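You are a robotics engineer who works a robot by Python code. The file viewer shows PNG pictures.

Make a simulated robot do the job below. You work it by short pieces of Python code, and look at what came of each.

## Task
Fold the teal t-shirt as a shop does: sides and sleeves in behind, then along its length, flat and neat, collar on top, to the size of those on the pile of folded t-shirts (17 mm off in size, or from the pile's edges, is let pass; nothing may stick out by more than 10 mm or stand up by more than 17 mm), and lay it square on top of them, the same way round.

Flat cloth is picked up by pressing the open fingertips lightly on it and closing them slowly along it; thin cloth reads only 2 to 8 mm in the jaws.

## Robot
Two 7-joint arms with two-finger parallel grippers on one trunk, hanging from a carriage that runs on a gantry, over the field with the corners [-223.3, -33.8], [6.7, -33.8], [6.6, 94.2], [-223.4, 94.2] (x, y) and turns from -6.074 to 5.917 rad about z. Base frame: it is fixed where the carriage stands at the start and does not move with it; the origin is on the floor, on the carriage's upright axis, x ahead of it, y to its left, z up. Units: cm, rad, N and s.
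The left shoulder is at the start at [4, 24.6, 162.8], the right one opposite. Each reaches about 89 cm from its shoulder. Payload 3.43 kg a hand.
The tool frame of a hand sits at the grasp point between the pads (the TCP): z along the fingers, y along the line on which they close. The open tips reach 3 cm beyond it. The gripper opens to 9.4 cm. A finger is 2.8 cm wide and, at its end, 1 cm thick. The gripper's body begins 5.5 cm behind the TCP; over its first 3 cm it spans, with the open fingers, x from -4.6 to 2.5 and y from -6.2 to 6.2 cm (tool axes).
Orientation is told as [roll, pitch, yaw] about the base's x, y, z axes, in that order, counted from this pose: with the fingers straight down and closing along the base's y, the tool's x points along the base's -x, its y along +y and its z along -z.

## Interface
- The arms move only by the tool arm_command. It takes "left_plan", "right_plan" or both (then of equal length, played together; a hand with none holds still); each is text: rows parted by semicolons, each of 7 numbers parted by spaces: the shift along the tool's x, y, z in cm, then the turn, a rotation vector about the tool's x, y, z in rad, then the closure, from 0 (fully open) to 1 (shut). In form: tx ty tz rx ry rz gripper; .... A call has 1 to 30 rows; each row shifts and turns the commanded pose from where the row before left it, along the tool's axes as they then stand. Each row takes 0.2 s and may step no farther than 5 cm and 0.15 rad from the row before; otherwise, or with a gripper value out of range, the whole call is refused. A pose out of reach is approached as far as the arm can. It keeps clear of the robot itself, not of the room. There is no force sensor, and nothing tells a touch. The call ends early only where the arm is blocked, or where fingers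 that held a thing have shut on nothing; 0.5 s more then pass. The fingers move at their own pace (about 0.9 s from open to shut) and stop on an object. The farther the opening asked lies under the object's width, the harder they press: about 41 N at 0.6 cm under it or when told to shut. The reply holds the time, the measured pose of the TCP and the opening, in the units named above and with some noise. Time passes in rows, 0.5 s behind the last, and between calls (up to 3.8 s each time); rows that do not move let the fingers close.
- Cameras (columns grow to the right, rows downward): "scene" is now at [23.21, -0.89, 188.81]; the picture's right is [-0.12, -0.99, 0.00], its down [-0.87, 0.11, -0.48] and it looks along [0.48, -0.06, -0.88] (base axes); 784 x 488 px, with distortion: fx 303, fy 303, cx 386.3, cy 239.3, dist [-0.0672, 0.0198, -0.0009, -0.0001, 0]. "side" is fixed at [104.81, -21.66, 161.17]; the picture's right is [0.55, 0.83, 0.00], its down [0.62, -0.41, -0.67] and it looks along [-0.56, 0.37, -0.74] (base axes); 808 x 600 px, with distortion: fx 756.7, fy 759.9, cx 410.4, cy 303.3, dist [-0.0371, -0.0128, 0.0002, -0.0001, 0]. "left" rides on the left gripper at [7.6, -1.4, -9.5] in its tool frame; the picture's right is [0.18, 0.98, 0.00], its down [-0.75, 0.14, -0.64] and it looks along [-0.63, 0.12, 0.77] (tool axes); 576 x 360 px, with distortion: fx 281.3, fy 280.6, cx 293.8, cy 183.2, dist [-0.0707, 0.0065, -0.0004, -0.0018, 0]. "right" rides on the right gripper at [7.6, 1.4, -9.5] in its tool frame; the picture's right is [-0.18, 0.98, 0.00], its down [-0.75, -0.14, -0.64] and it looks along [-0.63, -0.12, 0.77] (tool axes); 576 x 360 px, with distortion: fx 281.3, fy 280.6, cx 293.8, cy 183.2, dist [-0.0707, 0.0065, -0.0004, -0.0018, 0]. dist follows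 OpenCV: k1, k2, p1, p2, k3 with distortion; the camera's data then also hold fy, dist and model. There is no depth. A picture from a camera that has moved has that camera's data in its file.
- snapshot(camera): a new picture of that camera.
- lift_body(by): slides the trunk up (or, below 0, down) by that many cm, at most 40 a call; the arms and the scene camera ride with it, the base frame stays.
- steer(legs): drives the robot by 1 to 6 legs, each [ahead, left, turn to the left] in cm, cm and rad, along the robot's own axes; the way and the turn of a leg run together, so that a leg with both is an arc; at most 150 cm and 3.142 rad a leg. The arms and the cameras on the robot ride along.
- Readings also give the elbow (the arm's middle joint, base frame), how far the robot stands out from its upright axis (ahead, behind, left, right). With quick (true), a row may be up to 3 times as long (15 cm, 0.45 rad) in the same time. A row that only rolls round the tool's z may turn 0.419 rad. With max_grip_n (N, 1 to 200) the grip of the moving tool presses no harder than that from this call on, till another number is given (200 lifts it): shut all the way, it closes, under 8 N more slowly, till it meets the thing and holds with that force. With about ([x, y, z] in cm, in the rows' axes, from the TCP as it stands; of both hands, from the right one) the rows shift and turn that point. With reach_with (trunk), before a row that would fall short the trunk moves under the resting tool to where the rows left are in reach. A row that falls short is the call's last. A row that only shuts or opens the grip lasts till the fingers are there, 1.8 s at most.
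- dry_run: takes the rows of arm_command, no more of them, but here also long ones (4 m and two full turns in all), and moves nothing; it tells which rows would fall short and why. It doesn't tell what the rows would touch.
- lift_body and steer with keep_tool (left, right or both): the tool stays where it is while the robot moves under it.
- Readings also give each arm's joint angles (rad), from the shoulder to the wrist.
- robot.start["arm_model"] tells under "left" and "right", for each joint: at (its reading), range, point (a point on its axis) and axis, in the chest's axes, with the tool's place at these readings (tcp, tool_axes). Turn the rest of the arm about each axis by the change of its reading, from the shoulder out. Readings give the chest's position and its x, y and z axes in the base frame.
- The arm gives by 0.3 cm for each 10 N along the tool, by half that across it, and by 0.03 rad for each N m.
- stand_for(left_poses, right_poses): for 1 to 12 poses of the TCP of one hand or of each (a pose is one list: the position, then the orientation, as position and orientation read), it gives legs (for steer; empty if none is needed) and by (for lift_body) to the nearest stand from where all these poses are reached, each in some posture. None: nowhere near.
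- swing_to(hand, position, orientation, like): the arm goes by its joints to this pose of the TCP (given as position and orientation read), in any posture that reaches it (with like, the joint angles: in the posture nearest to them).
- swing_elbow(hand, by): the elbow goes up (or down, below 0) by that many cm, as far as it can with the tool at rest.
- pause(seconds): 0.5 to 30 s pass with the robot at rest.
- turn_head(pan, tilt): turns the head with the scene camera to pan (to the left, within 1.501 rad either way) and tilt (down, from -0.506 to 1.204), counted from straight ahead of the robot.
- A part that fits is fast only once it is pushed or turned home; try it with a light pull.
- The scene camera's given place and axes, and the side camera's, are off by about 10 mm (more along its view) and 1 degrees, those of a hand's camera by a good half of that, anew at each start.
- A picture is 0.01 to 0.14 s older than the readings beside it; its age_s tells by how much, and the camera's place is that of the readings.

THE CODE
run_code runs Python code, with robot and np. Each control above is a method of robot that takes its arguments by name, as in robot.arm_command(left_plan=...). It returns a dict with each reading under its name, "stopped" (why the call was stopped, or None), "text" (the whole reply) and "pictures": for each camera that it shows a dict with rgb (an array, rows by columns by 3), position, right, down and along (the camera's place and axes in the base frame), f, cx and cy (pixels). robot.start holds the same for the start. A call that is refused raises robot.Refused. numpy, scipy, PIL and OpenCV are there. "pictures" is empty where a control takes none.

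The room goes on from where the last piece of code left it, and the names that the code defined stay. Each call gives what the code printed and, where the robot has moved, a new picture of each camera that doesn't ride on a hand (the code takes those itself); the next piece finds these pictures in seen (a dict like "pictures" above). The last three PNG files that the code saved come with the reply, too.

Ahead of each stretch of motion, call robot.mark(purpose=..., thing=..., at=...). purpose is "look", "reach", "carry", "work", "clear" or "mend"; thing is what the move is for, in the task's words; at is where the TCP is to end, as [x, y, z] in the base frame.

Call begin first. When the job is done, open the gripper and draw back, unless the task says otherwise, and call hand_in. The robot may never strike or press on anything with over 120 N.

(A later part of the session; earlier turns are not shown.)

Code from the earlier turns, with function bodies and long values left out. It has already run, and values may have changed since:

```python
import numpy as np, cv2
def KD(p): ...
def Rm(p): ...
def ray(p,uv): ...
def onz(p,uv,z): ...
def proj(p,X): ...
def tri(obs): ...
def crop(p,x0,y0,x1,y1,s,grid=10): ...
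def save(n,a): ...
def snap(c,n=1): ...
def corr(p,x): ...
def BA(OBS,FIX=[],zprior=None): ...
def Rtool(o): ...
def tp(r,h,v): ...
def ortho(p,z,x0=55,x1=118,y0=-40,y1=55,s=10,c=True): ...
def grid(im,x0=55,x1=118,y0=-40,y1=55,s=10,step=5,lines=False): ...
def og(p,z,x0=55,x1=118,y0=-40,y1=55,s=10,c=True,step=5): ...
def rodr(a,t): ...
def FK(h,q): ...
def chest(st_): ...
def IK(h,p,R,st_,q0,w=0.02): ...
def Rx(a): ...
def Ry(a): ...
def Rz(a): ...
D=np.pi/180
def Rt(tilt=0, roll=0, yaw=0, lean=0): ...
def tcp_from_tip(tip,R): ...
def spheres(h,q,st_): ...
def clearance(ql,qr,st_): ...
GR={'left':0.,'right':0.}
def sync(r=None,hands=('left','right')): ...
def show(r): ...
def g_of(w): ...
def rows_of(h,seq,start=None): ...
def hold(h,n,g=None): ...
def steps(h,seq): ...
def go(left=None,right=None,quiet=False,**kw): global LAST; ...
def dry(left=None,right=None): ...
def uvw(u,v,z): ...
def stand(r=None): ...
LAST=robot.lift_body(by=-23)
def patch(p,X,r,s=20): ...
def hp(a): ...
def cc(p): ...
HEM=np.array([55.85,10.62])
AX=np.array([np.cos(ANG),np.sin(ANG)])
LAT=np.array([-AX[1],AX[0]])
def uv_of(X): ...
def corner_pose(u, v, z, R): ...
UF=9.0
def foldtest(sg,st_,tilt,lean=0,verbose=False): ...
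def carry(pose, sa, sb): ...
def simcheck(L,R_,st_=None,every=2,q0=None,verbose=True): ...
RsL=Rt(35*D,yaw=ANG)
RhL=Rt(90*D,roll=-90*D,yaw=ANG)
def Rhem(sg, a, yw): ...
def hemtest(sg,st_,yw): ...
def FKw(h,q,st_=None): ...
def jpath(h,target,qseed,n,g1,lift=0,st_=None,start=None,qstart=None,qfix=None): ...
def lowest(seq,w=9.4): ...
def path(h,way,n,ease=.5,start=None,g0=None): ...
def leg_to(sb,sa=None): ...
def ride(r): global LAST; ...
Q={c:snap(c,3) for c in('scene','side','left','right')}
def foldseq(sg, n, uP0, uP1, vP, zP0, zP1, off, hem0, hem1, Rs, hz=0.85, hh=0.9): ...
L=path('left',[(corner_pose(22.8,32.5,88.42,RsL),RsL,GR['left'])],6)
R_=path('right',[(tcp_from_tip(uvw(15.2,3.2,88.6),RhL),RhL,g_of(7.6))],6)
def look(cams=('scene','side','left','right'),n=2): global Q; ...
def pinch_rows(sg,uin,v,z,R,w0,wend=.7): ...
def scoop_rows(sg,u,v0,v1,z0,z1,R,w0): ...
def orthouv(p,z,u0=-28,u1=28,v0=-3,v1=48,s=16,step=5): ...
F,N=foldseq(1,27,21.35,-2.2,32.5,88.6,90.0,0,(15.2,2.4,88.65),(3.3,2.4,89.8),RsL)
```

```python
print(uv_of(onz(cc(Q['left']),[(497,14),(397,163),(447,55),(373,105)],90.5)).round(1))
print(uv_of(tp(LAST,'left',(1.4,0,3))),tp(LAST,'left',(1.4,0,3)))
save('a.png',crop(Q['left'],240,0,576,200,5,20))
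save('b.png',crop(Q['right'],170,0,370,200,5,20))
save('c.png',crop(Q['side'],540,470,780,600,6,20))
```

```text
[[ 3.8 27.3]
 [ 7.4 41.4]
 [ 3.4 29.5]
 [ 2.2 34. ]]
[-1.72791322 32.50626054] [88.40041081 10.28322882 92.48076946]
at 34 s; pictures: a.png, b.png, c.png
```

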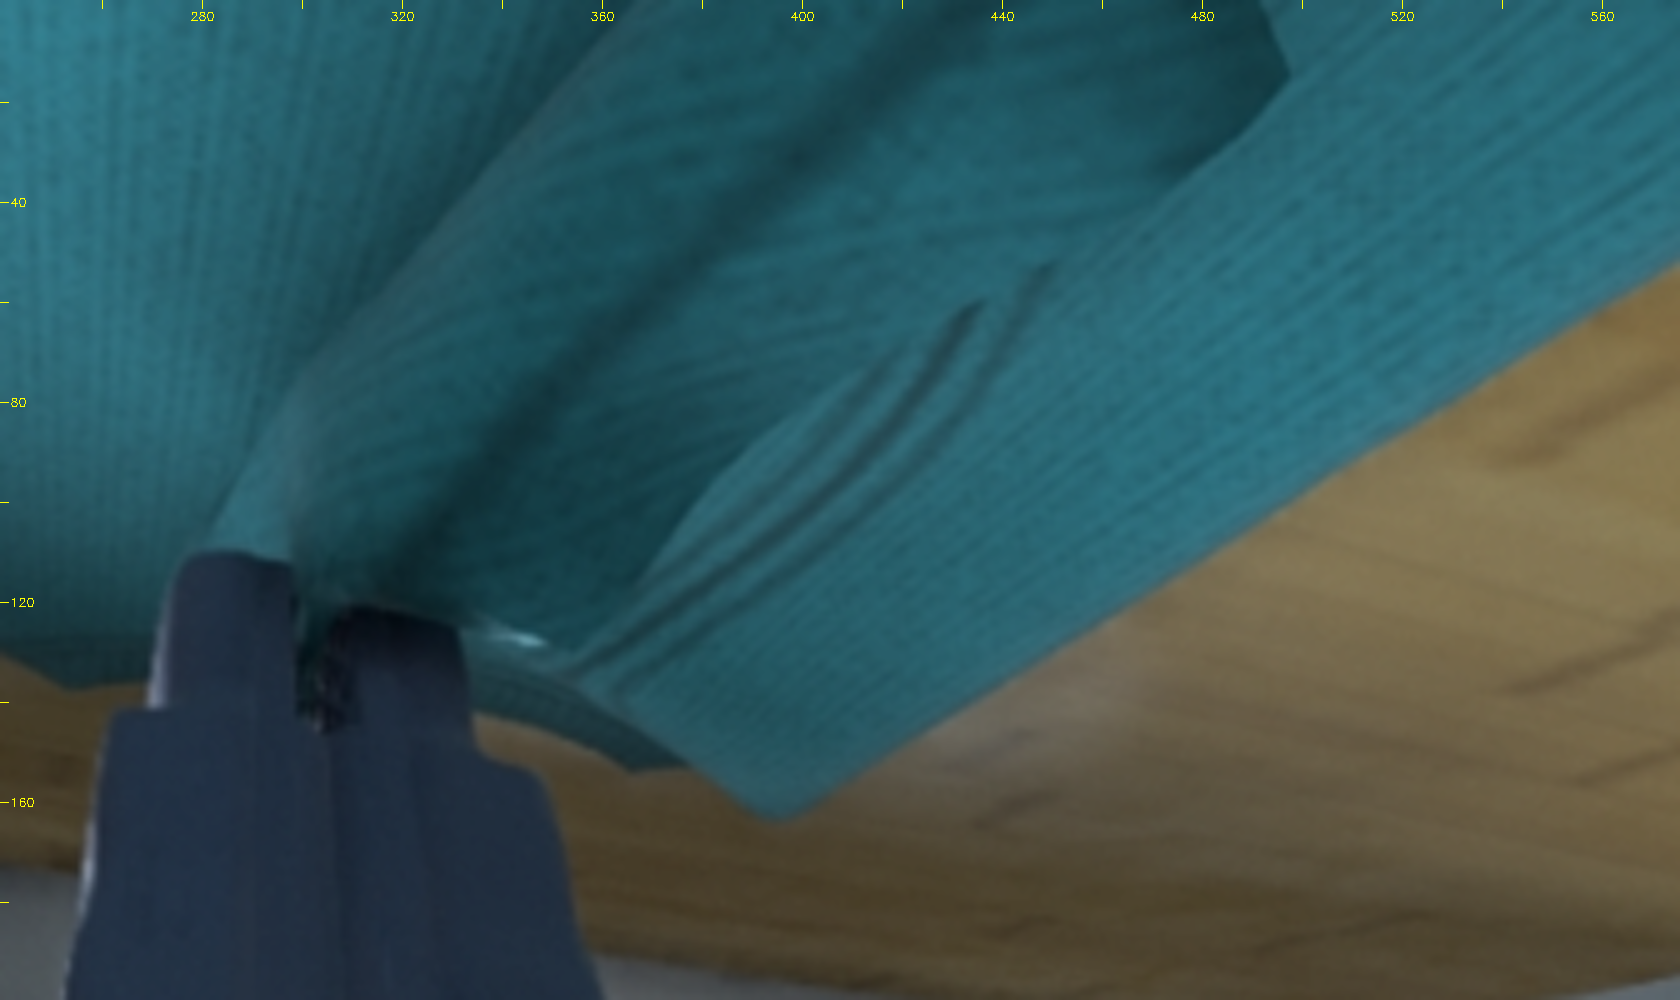

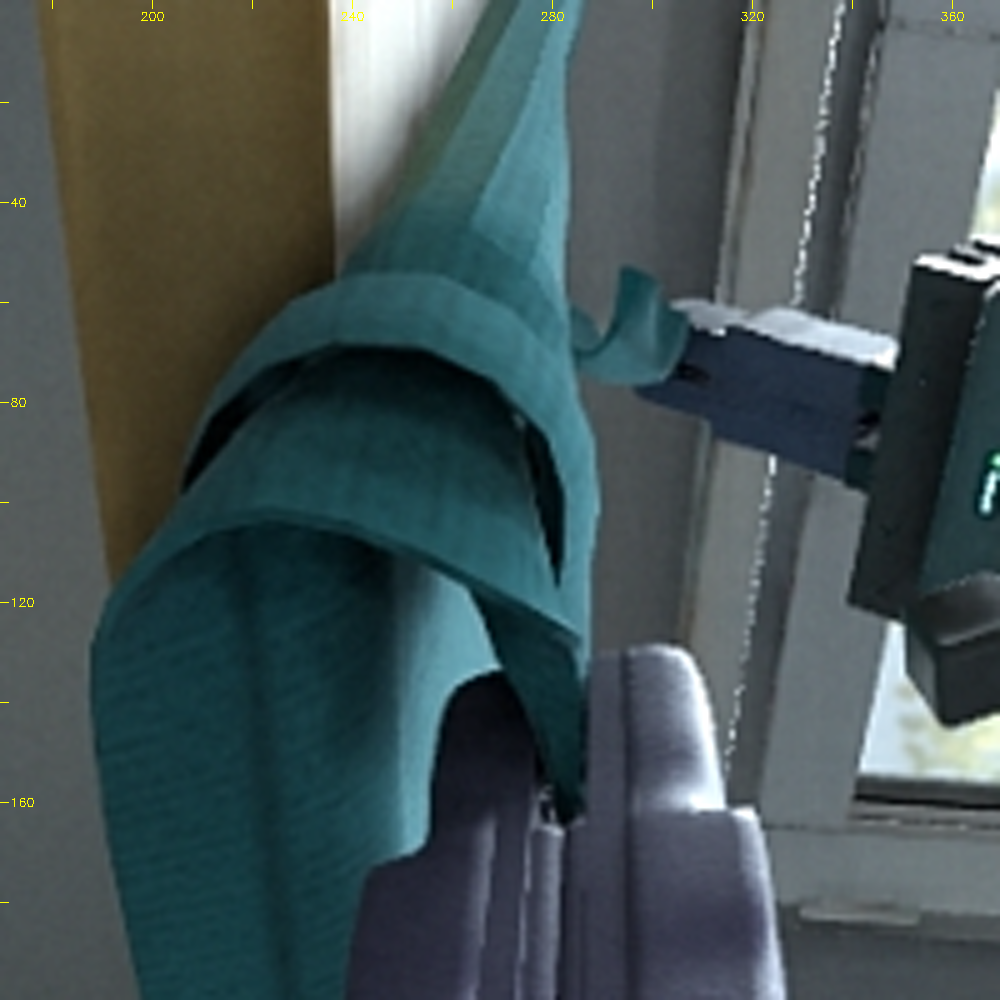

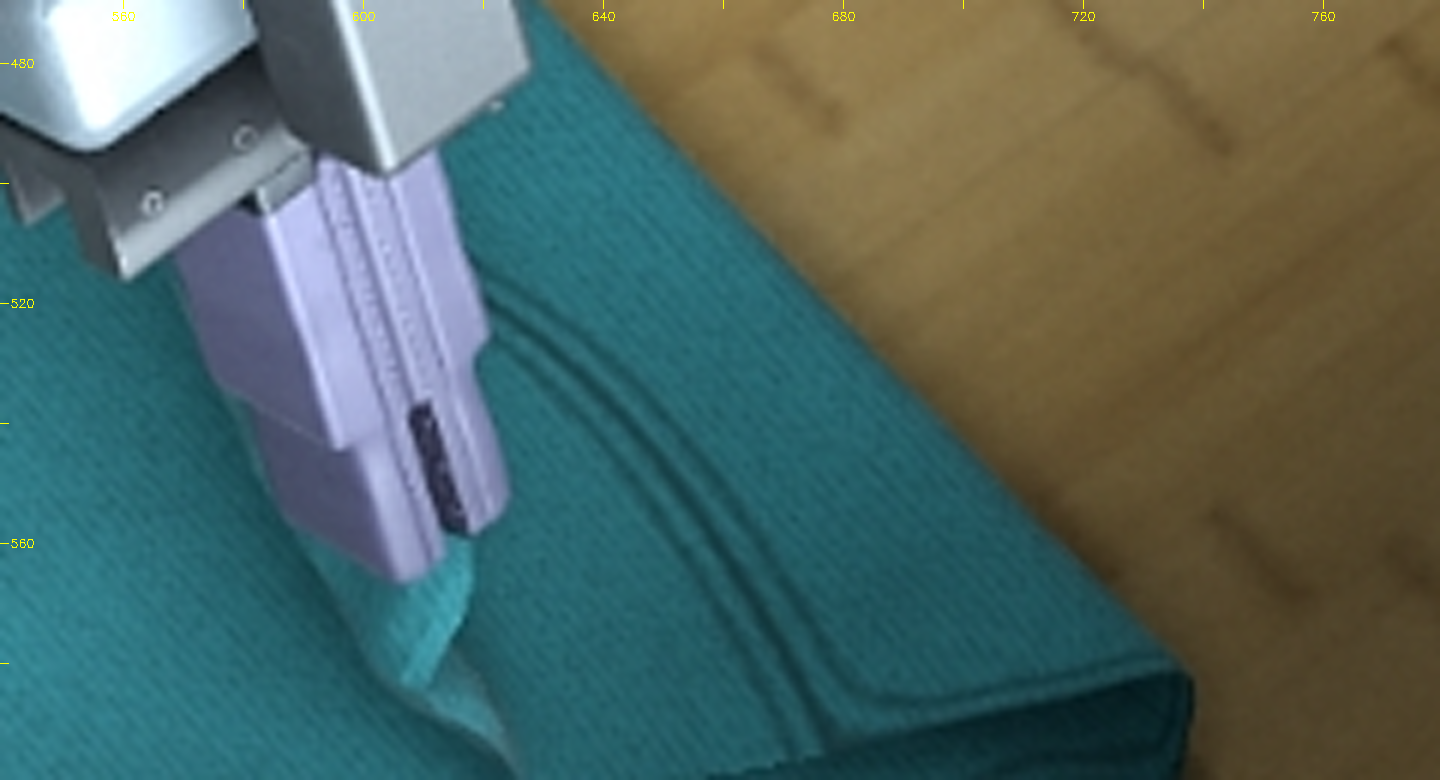

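```python
Re=Rhem(1,np.pi,0)
F=path('left',[(corner_pose(-1.1,32.5,90.7,RsL),RsL,1)],4,ease=.3); N=path('right',[(tcp_from_tip(uvw(3.8,2.4,89.5),Re),Re,1)],4,ease=.3)
go(F,N,quiet=True)
robot.mark(purpose='clear',thing='teal t-shirt, left side',at=[float(x) for x in corner_pose(-3.5,31,96,RsL)])
F=hold('left',1,g_of(5))+path('left',[(corner_pose(-1.8,32.5,90.8,RsL),RsL,g_of(5),.4),(corner_pose(-4.5,31,96,RsL),RsL,g_of(5),1)],8,g0=g_of(5))
N=hold('right',3,g_of(2.4))+path('right',[(tcp_from_tip(uvw(3.8,-2.5,89.7),Re),Re,g_of(2.4))],6,g0=g_of(2.4))
go(F,N)
look(); save('b.png',np.hstack([orthouv(Q['side'],89.2,s=14),orthouv(Q['scene'],89.2,s=14)]))
```

```text
err left [ 0.01  0.12 -0.13] 0.003
  err right [ 0.01 -0.01 -0.04] 0.004
t 37.9 stopped None base [6.33, 18.19, -0.279] chest [6.29, 18.05, 123.0]
  left [86.46, 7.44, 99.14] [0.0, -0.613, 0.04] w 4.99 q [1.126, -0.176, -0.37, 0.616, 0.365, -1.229, 0.325] elb [44.9, 25.4, 111.4]
  right [50.18, 14.19, 89.66] [1.571, -0.005, -1.527] w 2.39 q [-0.087, 0.068, -1.011, 1.791, 0.693, -0.066, 1.463] elb [2.3, -6.0, 89.0]
  err left [ 0.02  0.02 -0.12] 0.003
  err right [-0.01  0.01 -0.04] 0.005
at 38 s; pictures: scene, side, a.png, b.png
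```

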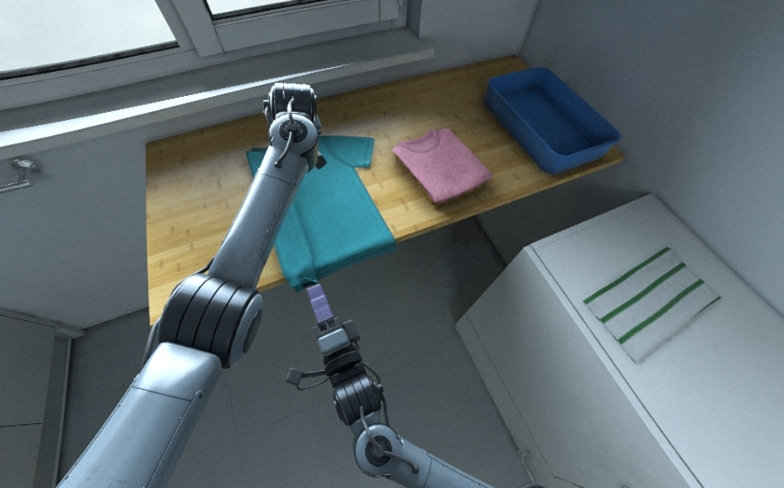

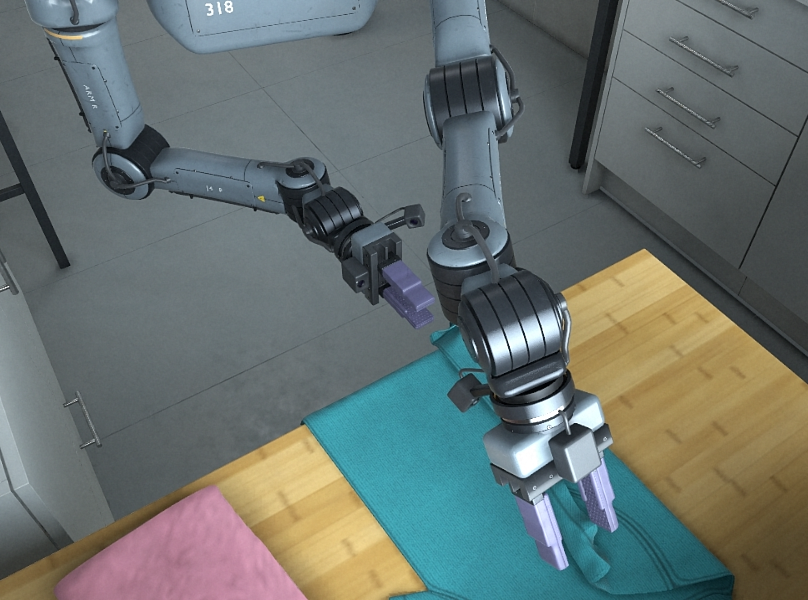

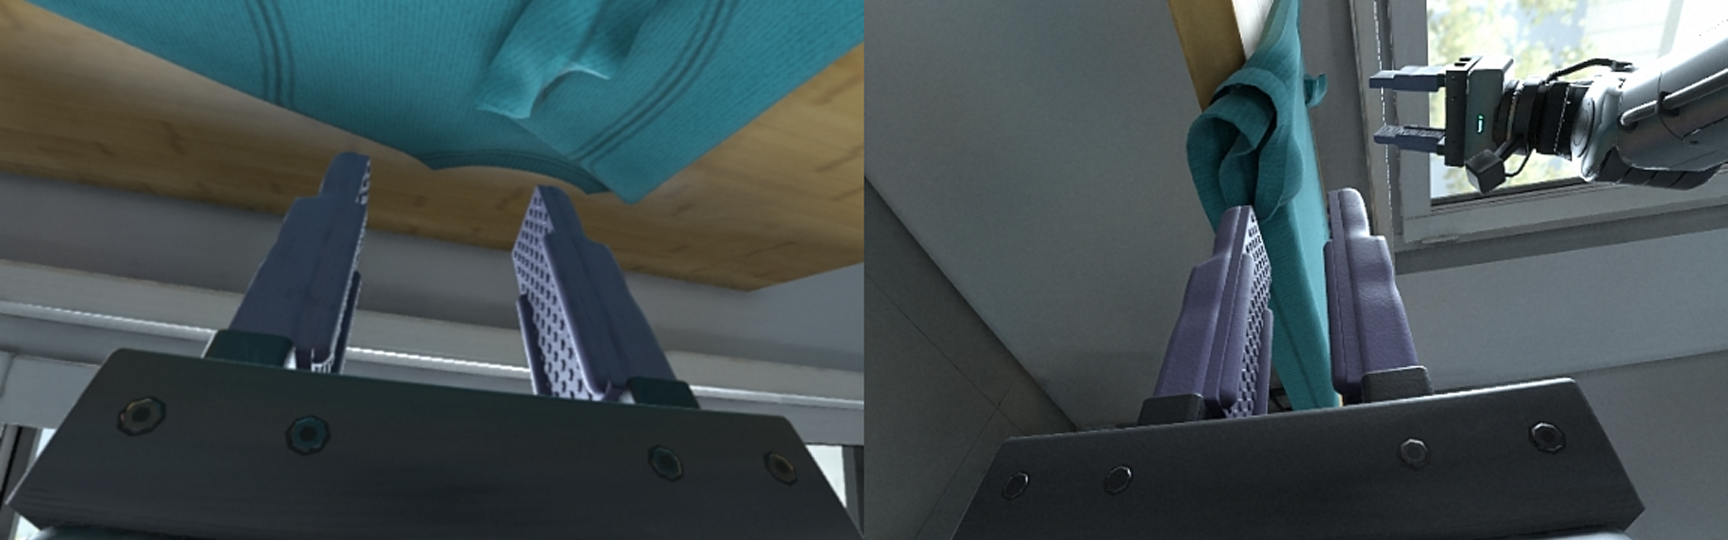

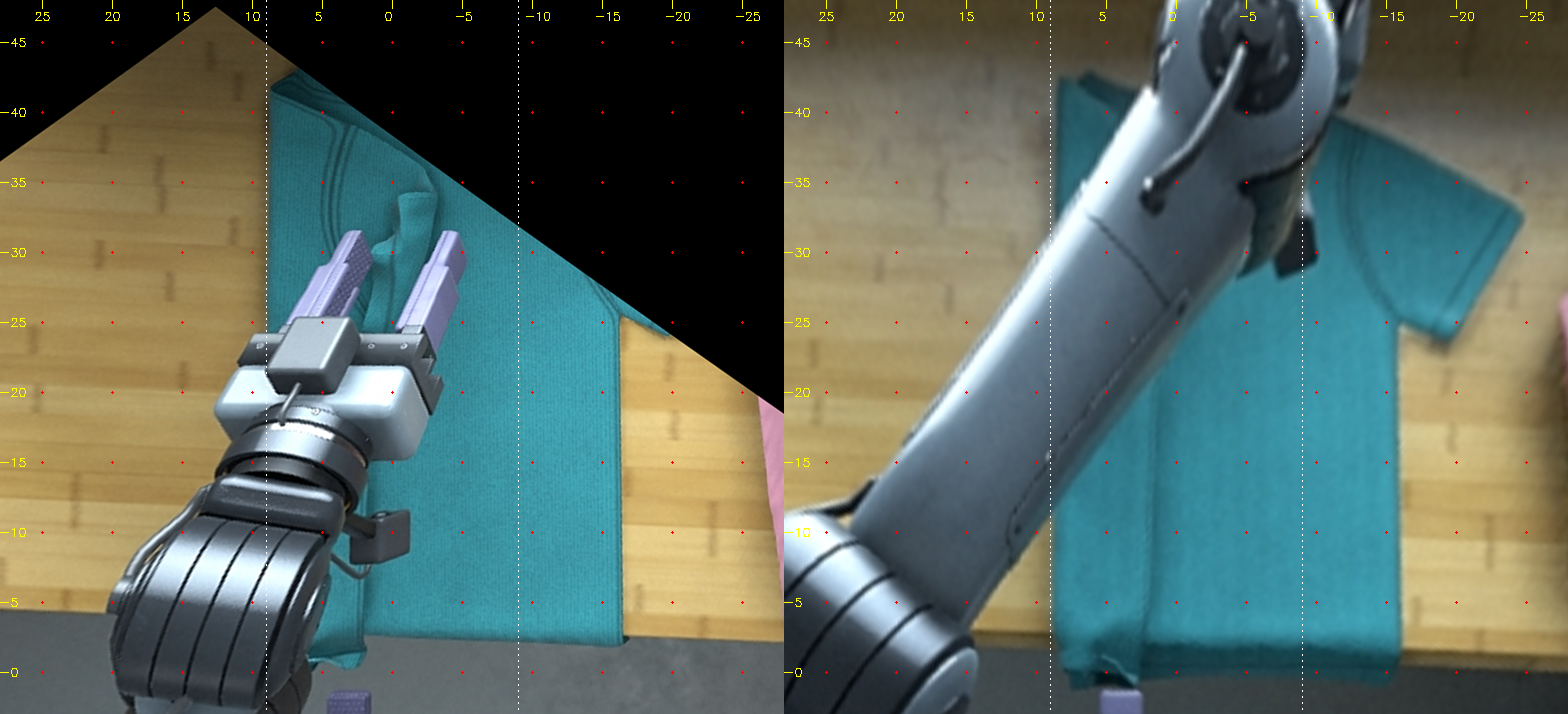

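```python
look(n=5)
def enh(a,g=1.6): return np.clip((a.astype(float)-a.mean((0,1)))*g+a.mean((0,1))+15,0,255).astype(np.uint8)
save('a.png',enh(crop(Q['left'],260,0,500,130,7,20)))
save('b.png',enh(crop(Q['right'],190,0,350,200,6,20)))
save('c.png',enh(crop(Q['side'],500,450,750,600,6,20)))
```

```text
at 38 s; pictures: a.png, b.png, c.png
```

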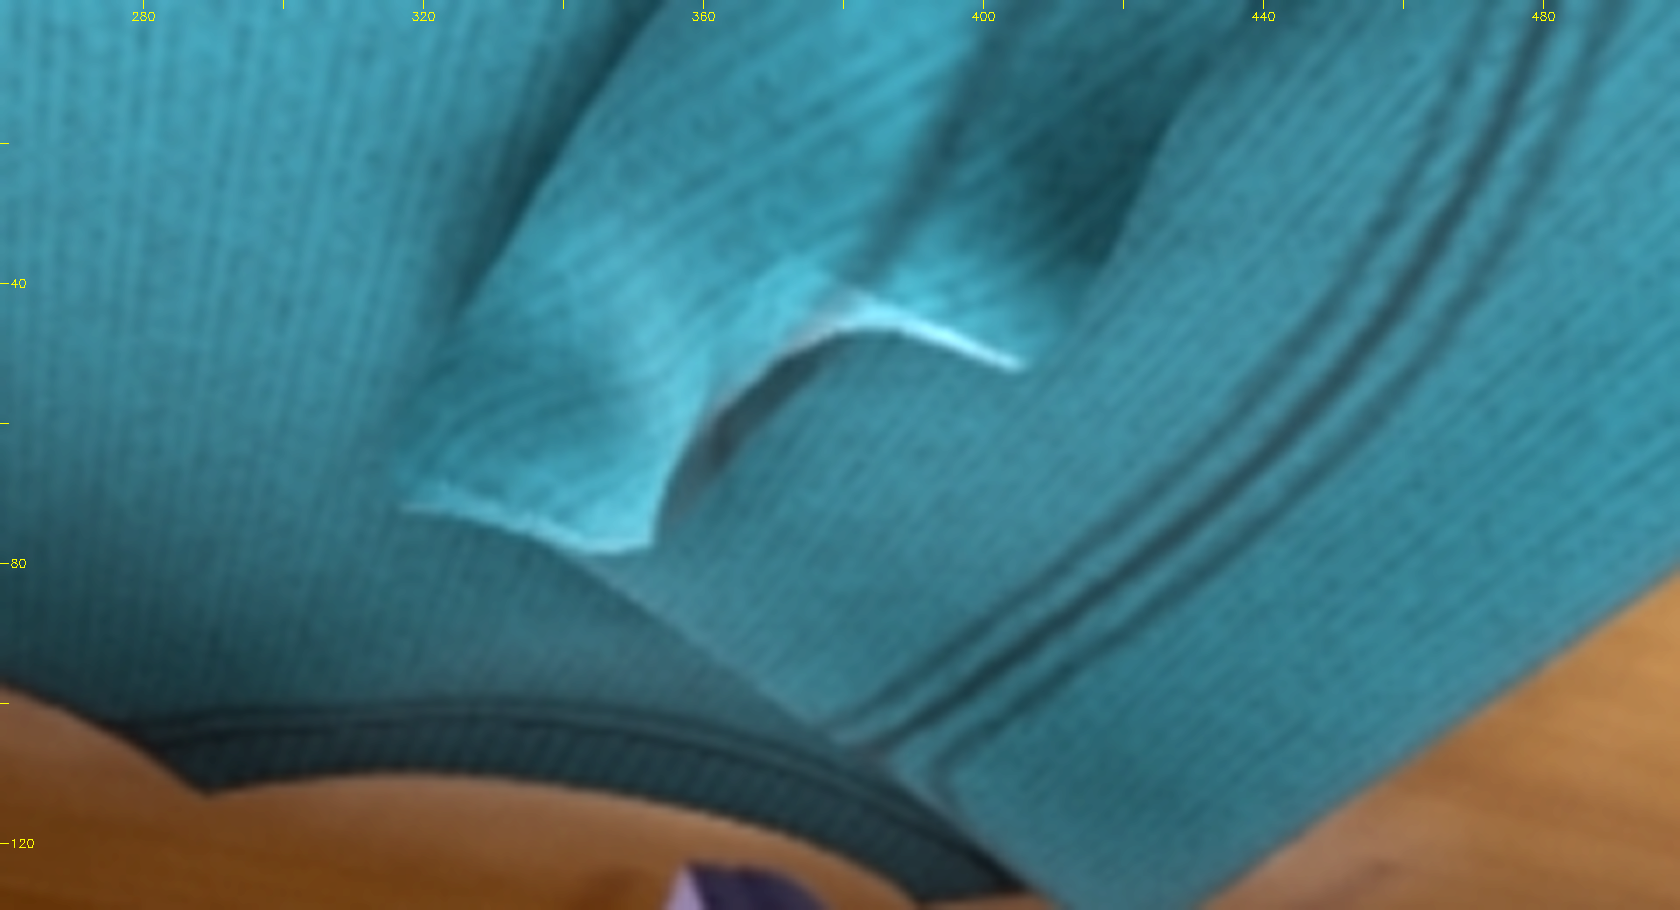

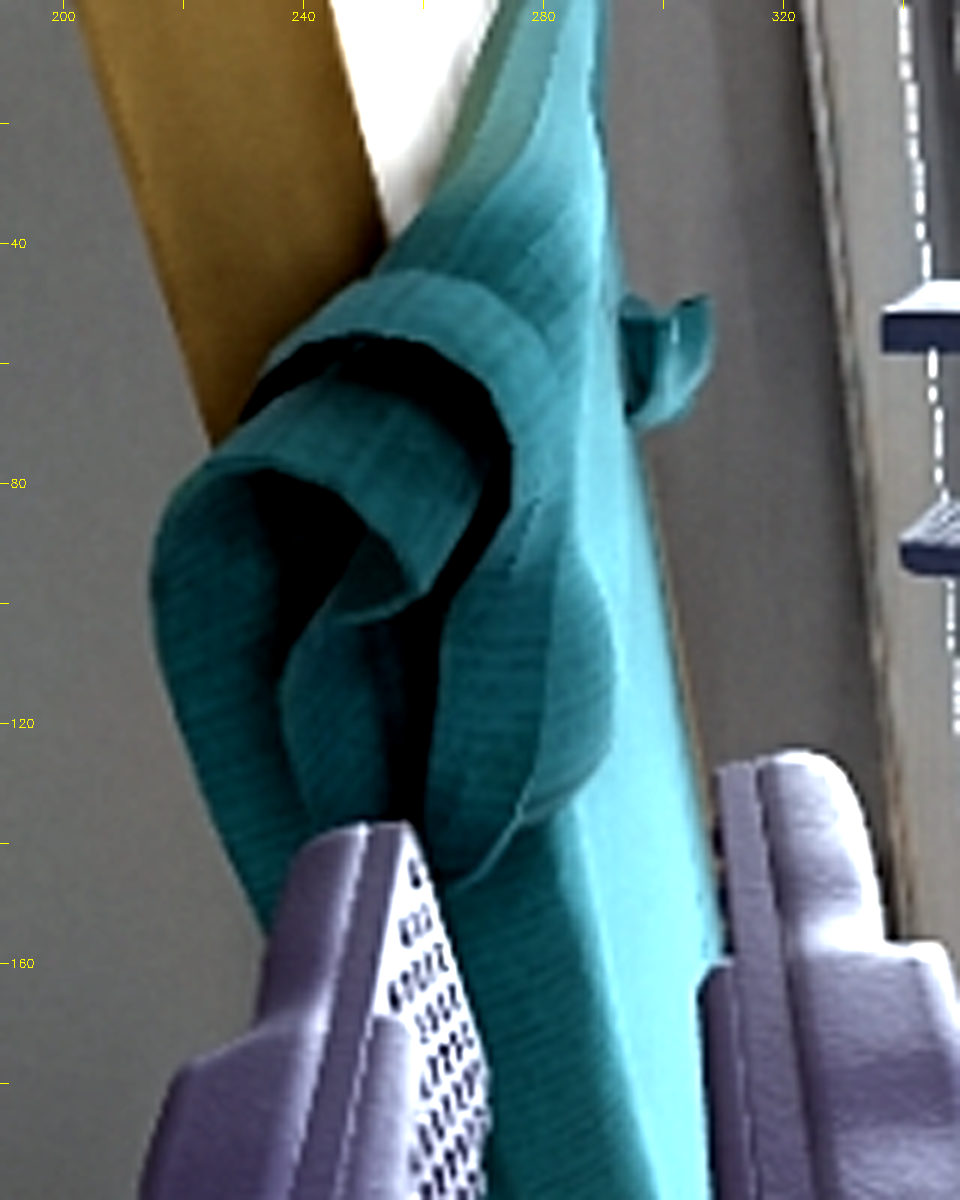

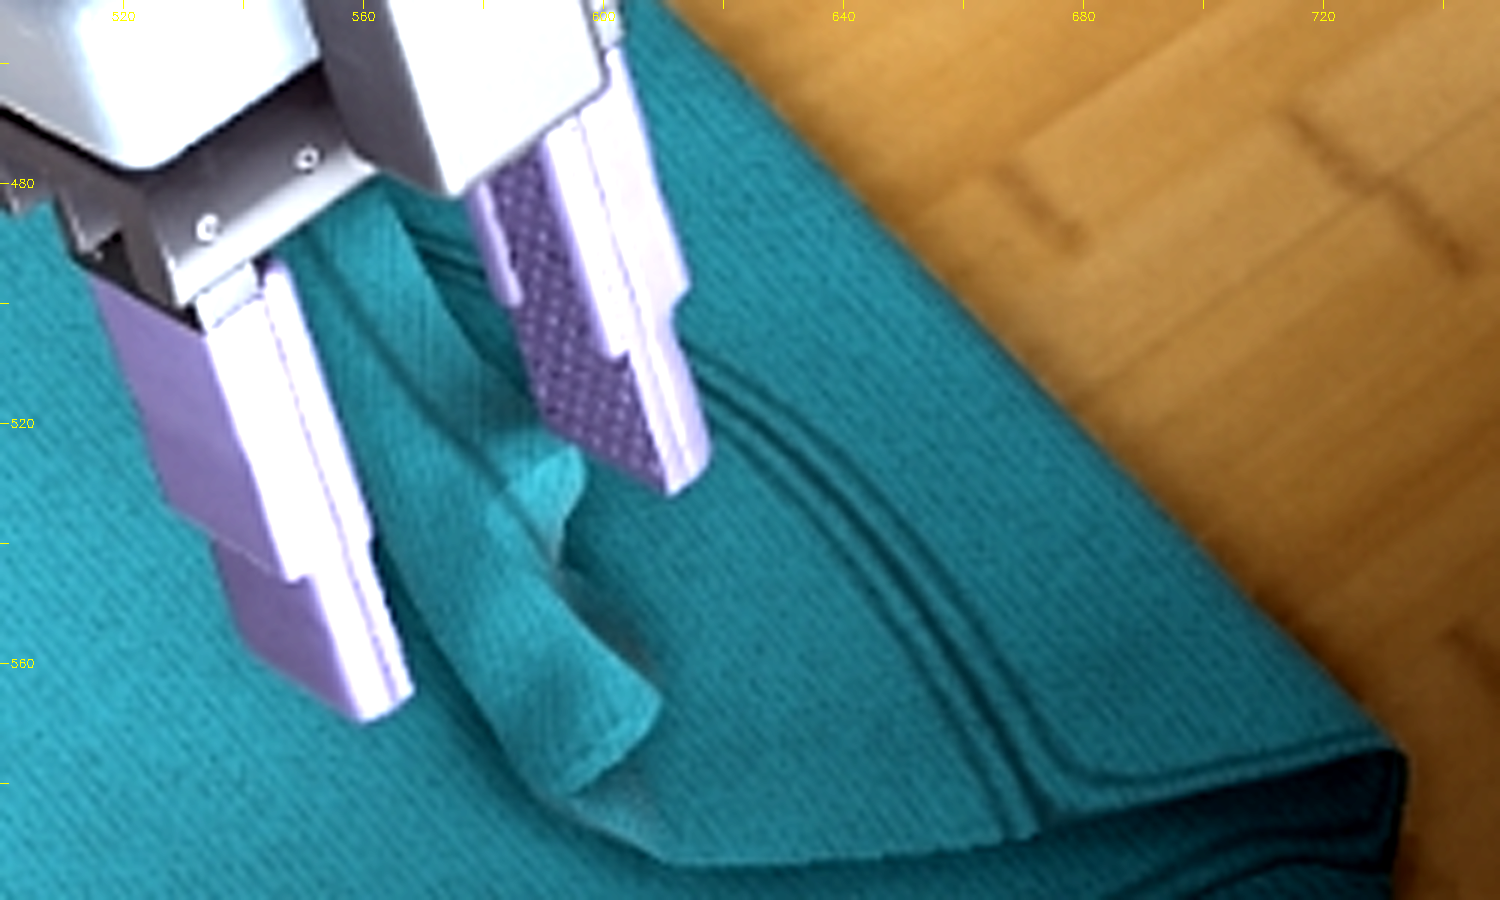

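```python
for n,(l,s_) in dict(A=((405,52),(596,526)),B=((352,77),(609,567)),C=((317,72),(594,581)),st=((382,41),(583,532)),seam=((383,107),(673,587)),fold=((421,133),(732,575))).items():
    X,e=tri([(cc(Q['left']),l),(cc(Q['side']),s_)]); print(n,uv_of(X).round(1),X[2].round(2),e)
for z in(89.5,90,90.5,91): print(z,uv_of(onz(cc(Q['side']),[(564,483),(578,507),(590,520),(562,540),(586,580)],z)).round(1).tolist())
save('a.png',np.hstack([enh(orthouv(Q['side'],90,-10,12,18,46,30,2)),enh(orthouv(Q['left'],90,-10,12,18,46,30,2))]))
```

```text
A [ 0.3 30.7] 91.61 [array([-1.7, -1. ]), array([ 0.7, -0.8])]
B [-1.3 34.3] 90.94 [array([-1.4, -0.9]), array([ 0.8, -0.7])]
C [-3.5 34.5] 90.96 [array([-0.8, -0.5]), array([ 0.5, -0.3])]
st [-1.1 30.4] 91.53 [array([-2.1, -1.3]), array([ 0.9, -0.9])]
seam [ 3. 39.] 89.51 [array([-1.3, -0.8]), array([ 0.8, -1. ])]
fold [ 8.2 41.7] 89.81 [array([0.3, 0.2]), array([-0.2,  0.3])]
89.5 [[1.9, 24.8], [1.2, 27.6], [1.2, 29.4], [-2.6, 29.3], [-3.5, 33.7]]
90 [[1.7, 25.0], [1.0, 27.8], [1.0, 29.5], [-2.8, 29.4], [-3.7, 33.8]]
90.5 [[1.4, 25.1], [0.7, 27.9], [0.7, 29.6], [-3.0, 29.6], [-3.9, 33.9]]
91 [[1.1, 25.3], [0.5, 28.1], [0.5, 29.8], [-3.2, 29.7], [-4.1, 33.9]]
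at 38 s; pictures: a.png
```

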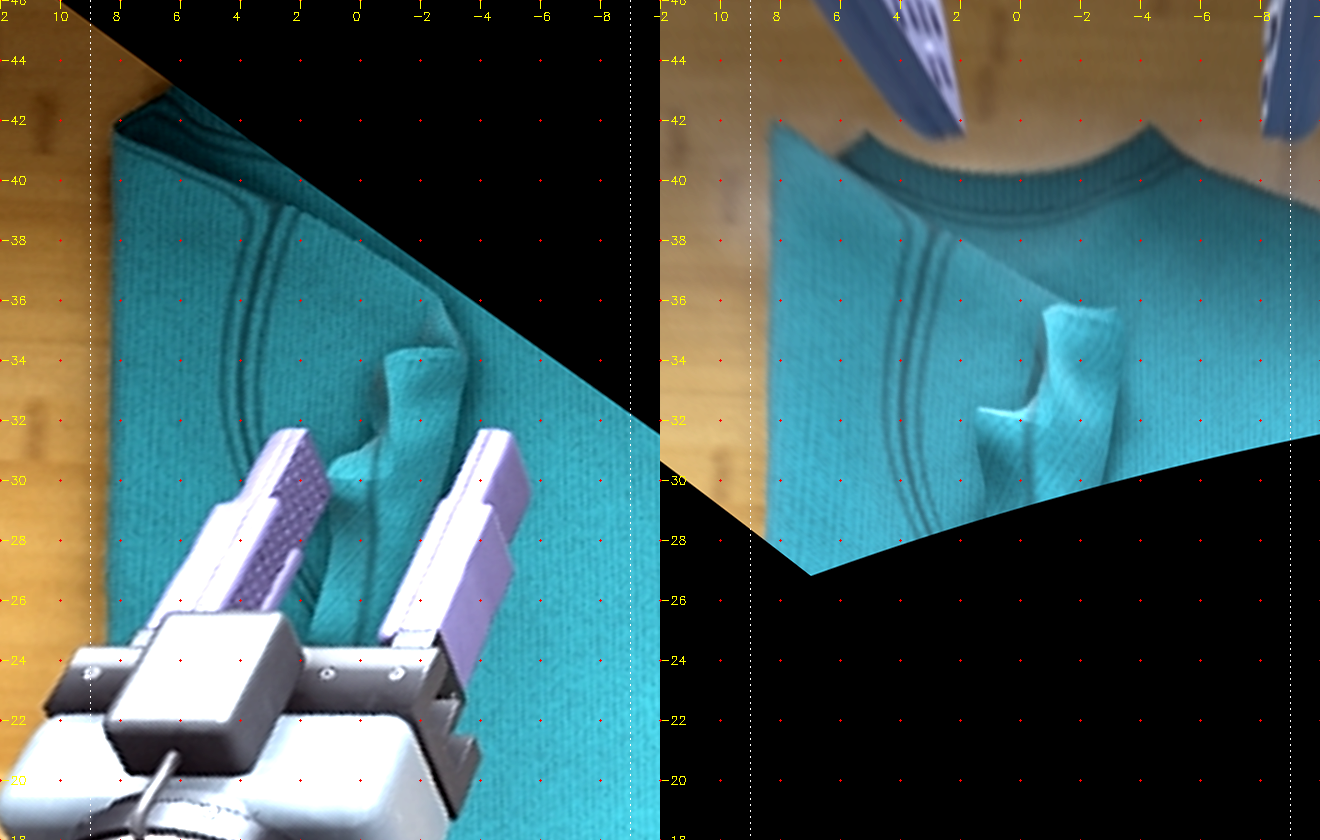

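```python
robot.mark(purpose='mend',thing='teal t-shirt, curled left sleeve',at=[float(x) for x in corner_pose(-9.5,29,93,RsL)])
L=path('left',[(corner_pose(1.0,30,94.2,RsL),RsL,.9),(corner_pose(3.3,29.8,92,RsL),RsL,1),(corner_pose(3.2,29.8,90.0,RsL),RsL,1)],8)
e=L[-1]
L2=path('left',[(corner_pose(0,29.7,89.6,RsL),RsL,1),(corner_pose(-5,29.5,89.4,RsL),RsL,1),(corner_pose(-8.5,29.3,89.6,RsL),RsL,1),(corner_pose(-10,28.5,94,RsL),RsL,1)],16,start=e[:2],g0=1,ease=.3)
print(steps('left',L+L2)); dry(L+L2)
go(L+L2)
look(n=3); save('b.png',np.hstack([enh(orthouv(Q['side'],89.5,-12,12,18,46,30,2)),enh(orthouv(Q['left'],89.5,-12,12,18,46,30,2))]))
```

```text
(np.float64(2.15), 0)
every row is in reach
t 43.4 stopped None base [6.33, 18.19, -0.279] chest [6.3, 18.06, 123.08]
  left [84.21, 1.86, 97.18] [-0.003, -0.614, 0.046] w 0.0 q [1.182, -0.236, -0.497, 0.463, 0.152, -1.176, 0.66] elb [44.3, 23.1, 113.3]
  right [50.21, 14.16, 89.66] [1.571, -0.004, -1.527] w 2.39 q [-0.087, 0.068, -1.009, 1.787, 0.691, -0.065, 1.466] elb [2.3, -6.0, 89.1]
  err left [ 0.03  0.04 -0.08] 0.004
at 43 s; pictures: scene, side, a.png, b.png
```

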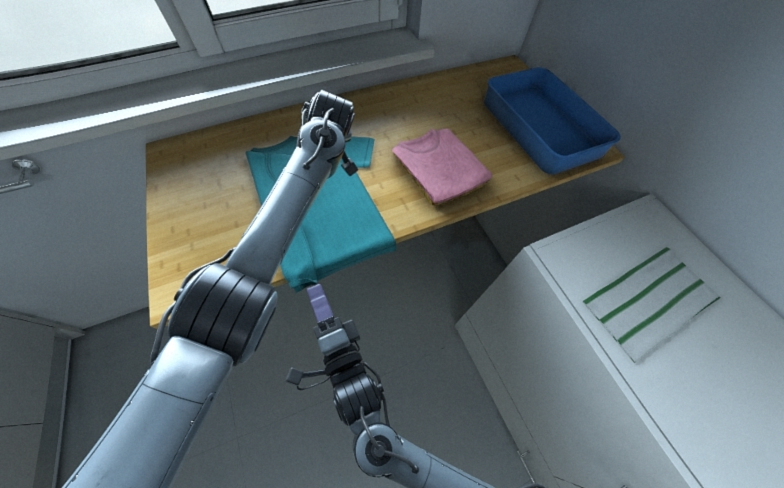

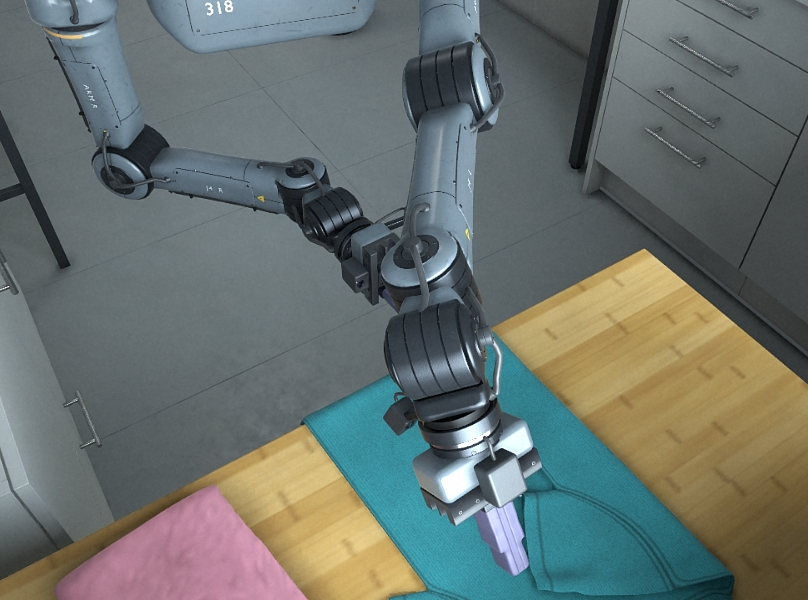

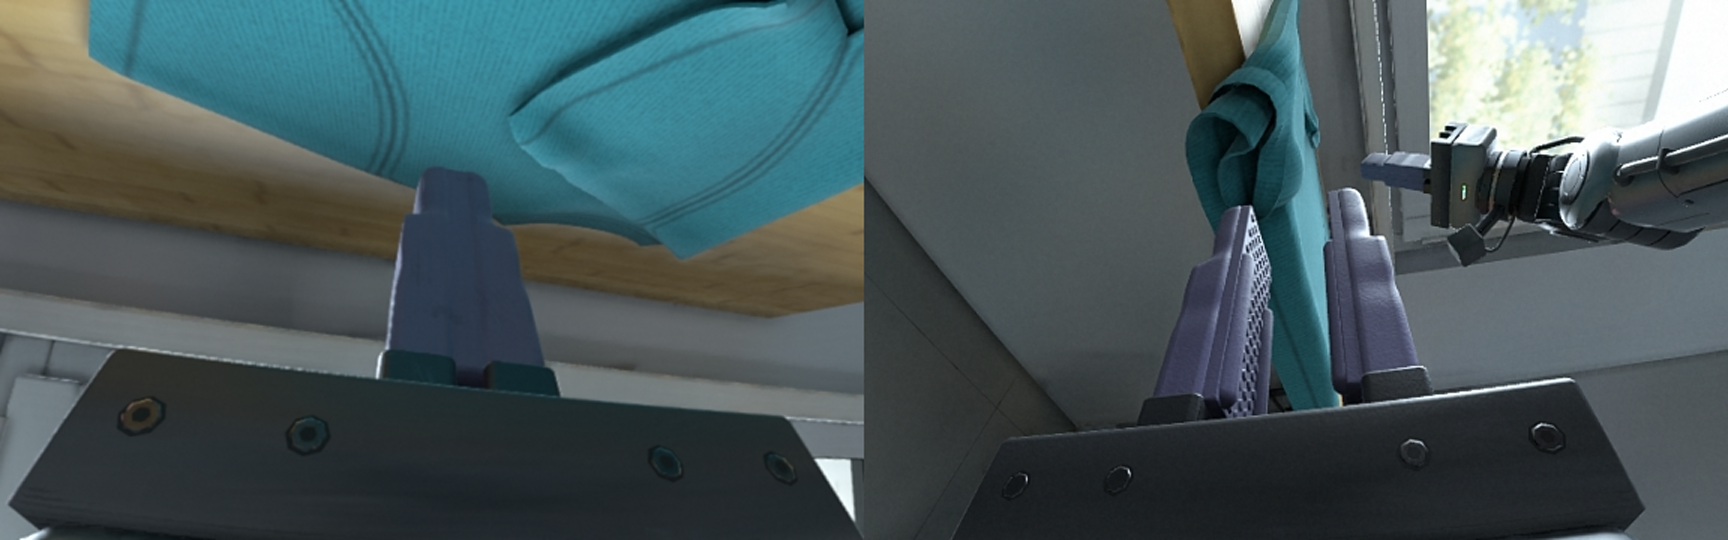

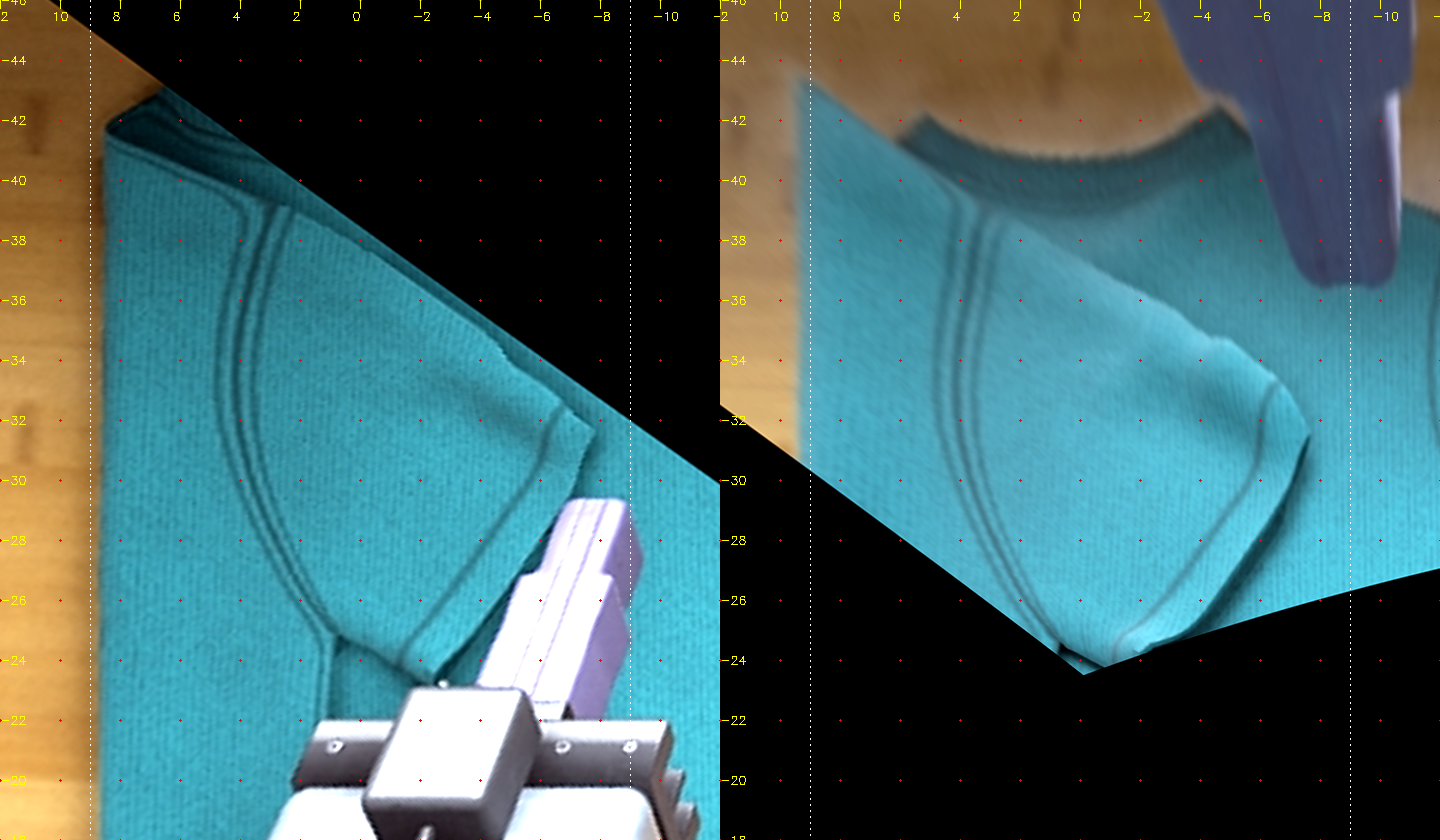

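```python
save('b.png',np.hstack([orthouv(Q['side'],88.65,s=14),orthouv(Q['scene'],88.65,s=14)]))
SR=(6.3,4.0,19*D,123.06)
RhR=Rhem(-1,0,0)
preR=(corner_pose(-22.4,31.6,96.0,RsL),RsL); preL=(tcp_from_tip(uvw(-15.0,-3.5,88.6),RhR),RhR)
a=carry(preL,stand(),SR); b=carry(preR,stand(),SR); print(a[0],b[0]); print(foldtest(-1,SR,35))
R_=path('right',[(np.array([48,0,95.]),Rt(85*D,roll=55*D,yaw=-8*D),GR['right'],.3),(np.array([55,-22,100.]),Rt(58*D,roll=20*D,yaw=-22*D),g_of(3),.62),(b[0],b[1],g_of(3.7),1)],26,ease=.25)
L=path('left',[(np.array([70,8,100.]),Rt(52*D,roll=15*D,yaw=-18*D),.7,.3),(np.array([53,4,97.]),Rt(82*D,roll=50*D,yaw=-42*D),.3,.66),(a[0],a[1],g_of(7.6),1)],26,ease=.25)
print(steps('left',L),steps('right',R_)); simcheck(L,R_,every=3); dry(L,R_); print(lowest(L)); print(lowest(R_))
```

```text
[ 37.24470303 -13.98041148  88.62      ] [ 64.98373071 -40.31505197  99.28046314]
(0.0, 3.6, 0.58)
(np.float64(2.78), 0.134) (np.float64(3.92), 0.111)
0 [ 1.05 -0.15 -0.55  0.76  0.16 -1.29  0.61] 0.0 [-0.1   0.09 -1.01  1.84  0.71 -0.1   1.4 ] 0.0 cl 11.5 elb [ 44.  26. 109.] [ 2. -7. 89.]
3 [ 0.83  0.02 -0.61  1.26  0.12 -1.39  0.52] 0.0 [-0.11  0.17 -1.01  1.97  0.78 -0.19  1.19] 0.0 cl 11.4 elb [ 42.  32. 102.] [ 1. -9. 89.]
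6 [ 0.67  0.15 -0.63  1.61  0.05 -1.39  0.43] 0.0 [-0.1   0.25 -0.97  2.08  0.84 -0.29  0.96] 0.0 cl 11.6 elb [40. 38. 98.] [  0. -12.  90.]
9 [ 0.59  0.36 -0.8   1.88  0.06 -1.28  0.39] 0.0 [-0.05  0.36 -0.86  2.22  0.86 -0.55  0.74] 0.0 cl 11.3 elb [39. 45. 97.] [  1. -16.  90.]
12 [ 0.77  0.58 -1.35  2.03  0.6  -1.07  0.1 ] 0.0 [ 0.09  0.49 -0.6   2.25  0.6  -1.03  0.76] 0.0 cl 11.6 elb [ 42.  50. 102.] [  5. -22.  93.]
15 [ 0.76  0.58 -1.6   2.06  0.89 -0.75 -0.32] 0.0 [ 0.19  0.28 -0.17  2.08  0.06 -1.28  0.65] 0.0 cl 16.9 elb [ 41.  50. 101.] [ 10. -18.  92.]
18 [ 0.65  0.35 -1.7   1.97  1.23 -0.67 -0.88] 0.0 [ 0.37  0.11  0.09  1.86 -0.16 -1.38  0.46] 0.0 cl 17.9 elb [38. 44. 97.] [ 17. -15.  93.]
21 [ 0.55  0.08 -1.76  1.71  1.4  -0.58 -1.19] 0.0 [ 0.55  0.14  0.15  1.61 -0.22 -1.44  0.38] 0.0 cl 12.1 elb [33. 36. 94.] [ 21. -17.  96.]
24 [ 0.46 -0.17 -1.8   1.34  1.43 -0.49 -1.3 ] 0.0 [ 0.7   0.2   0.13  1.36 -0.23 -1.45  0.33] 0.0 cl 6.4 elb [28. 28. 93.] [ 24. -20. 100.]
25 [ 0.43 -0.26 -1.82  1.2   1.43 -0.46 -1.3 ] 0.0 [ 0.75  0.22  0.11  1.28 -0.23 -1.44  0.32] 0.0 cl 5.8 elb [26. 26. 94.] [ 25. -21. 101.]
min clearance 5.8
left hand would fall short: row 26 (row 26: the arm would meet the robot's body; short by 2.7 cm and 0.07 rad; the last pose is in reach with the trunk moved by -5.0 cm; with reach_with the robot looks for a place from which the rows are in reach)
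[94.5, 94.9, 95.3, 95.7, 96.0, 96.3, 96.5, 96.6, 96.6, 96.4, 96.0, 95.6, 95.0, 94.3, 98.8, 98.9, None, None, None, None, None, None, None, None, None, None]
[None, None, None, None, None, None, None, None, None, None, None, None, None, None, 98.2, 97.9, 97.8, 96.5, 96.5, 96.5, 96.4, 96.4, 96.3, 96.2, 96.1, 96.0]
at 43 s; pictures: scene, side, b.png
```

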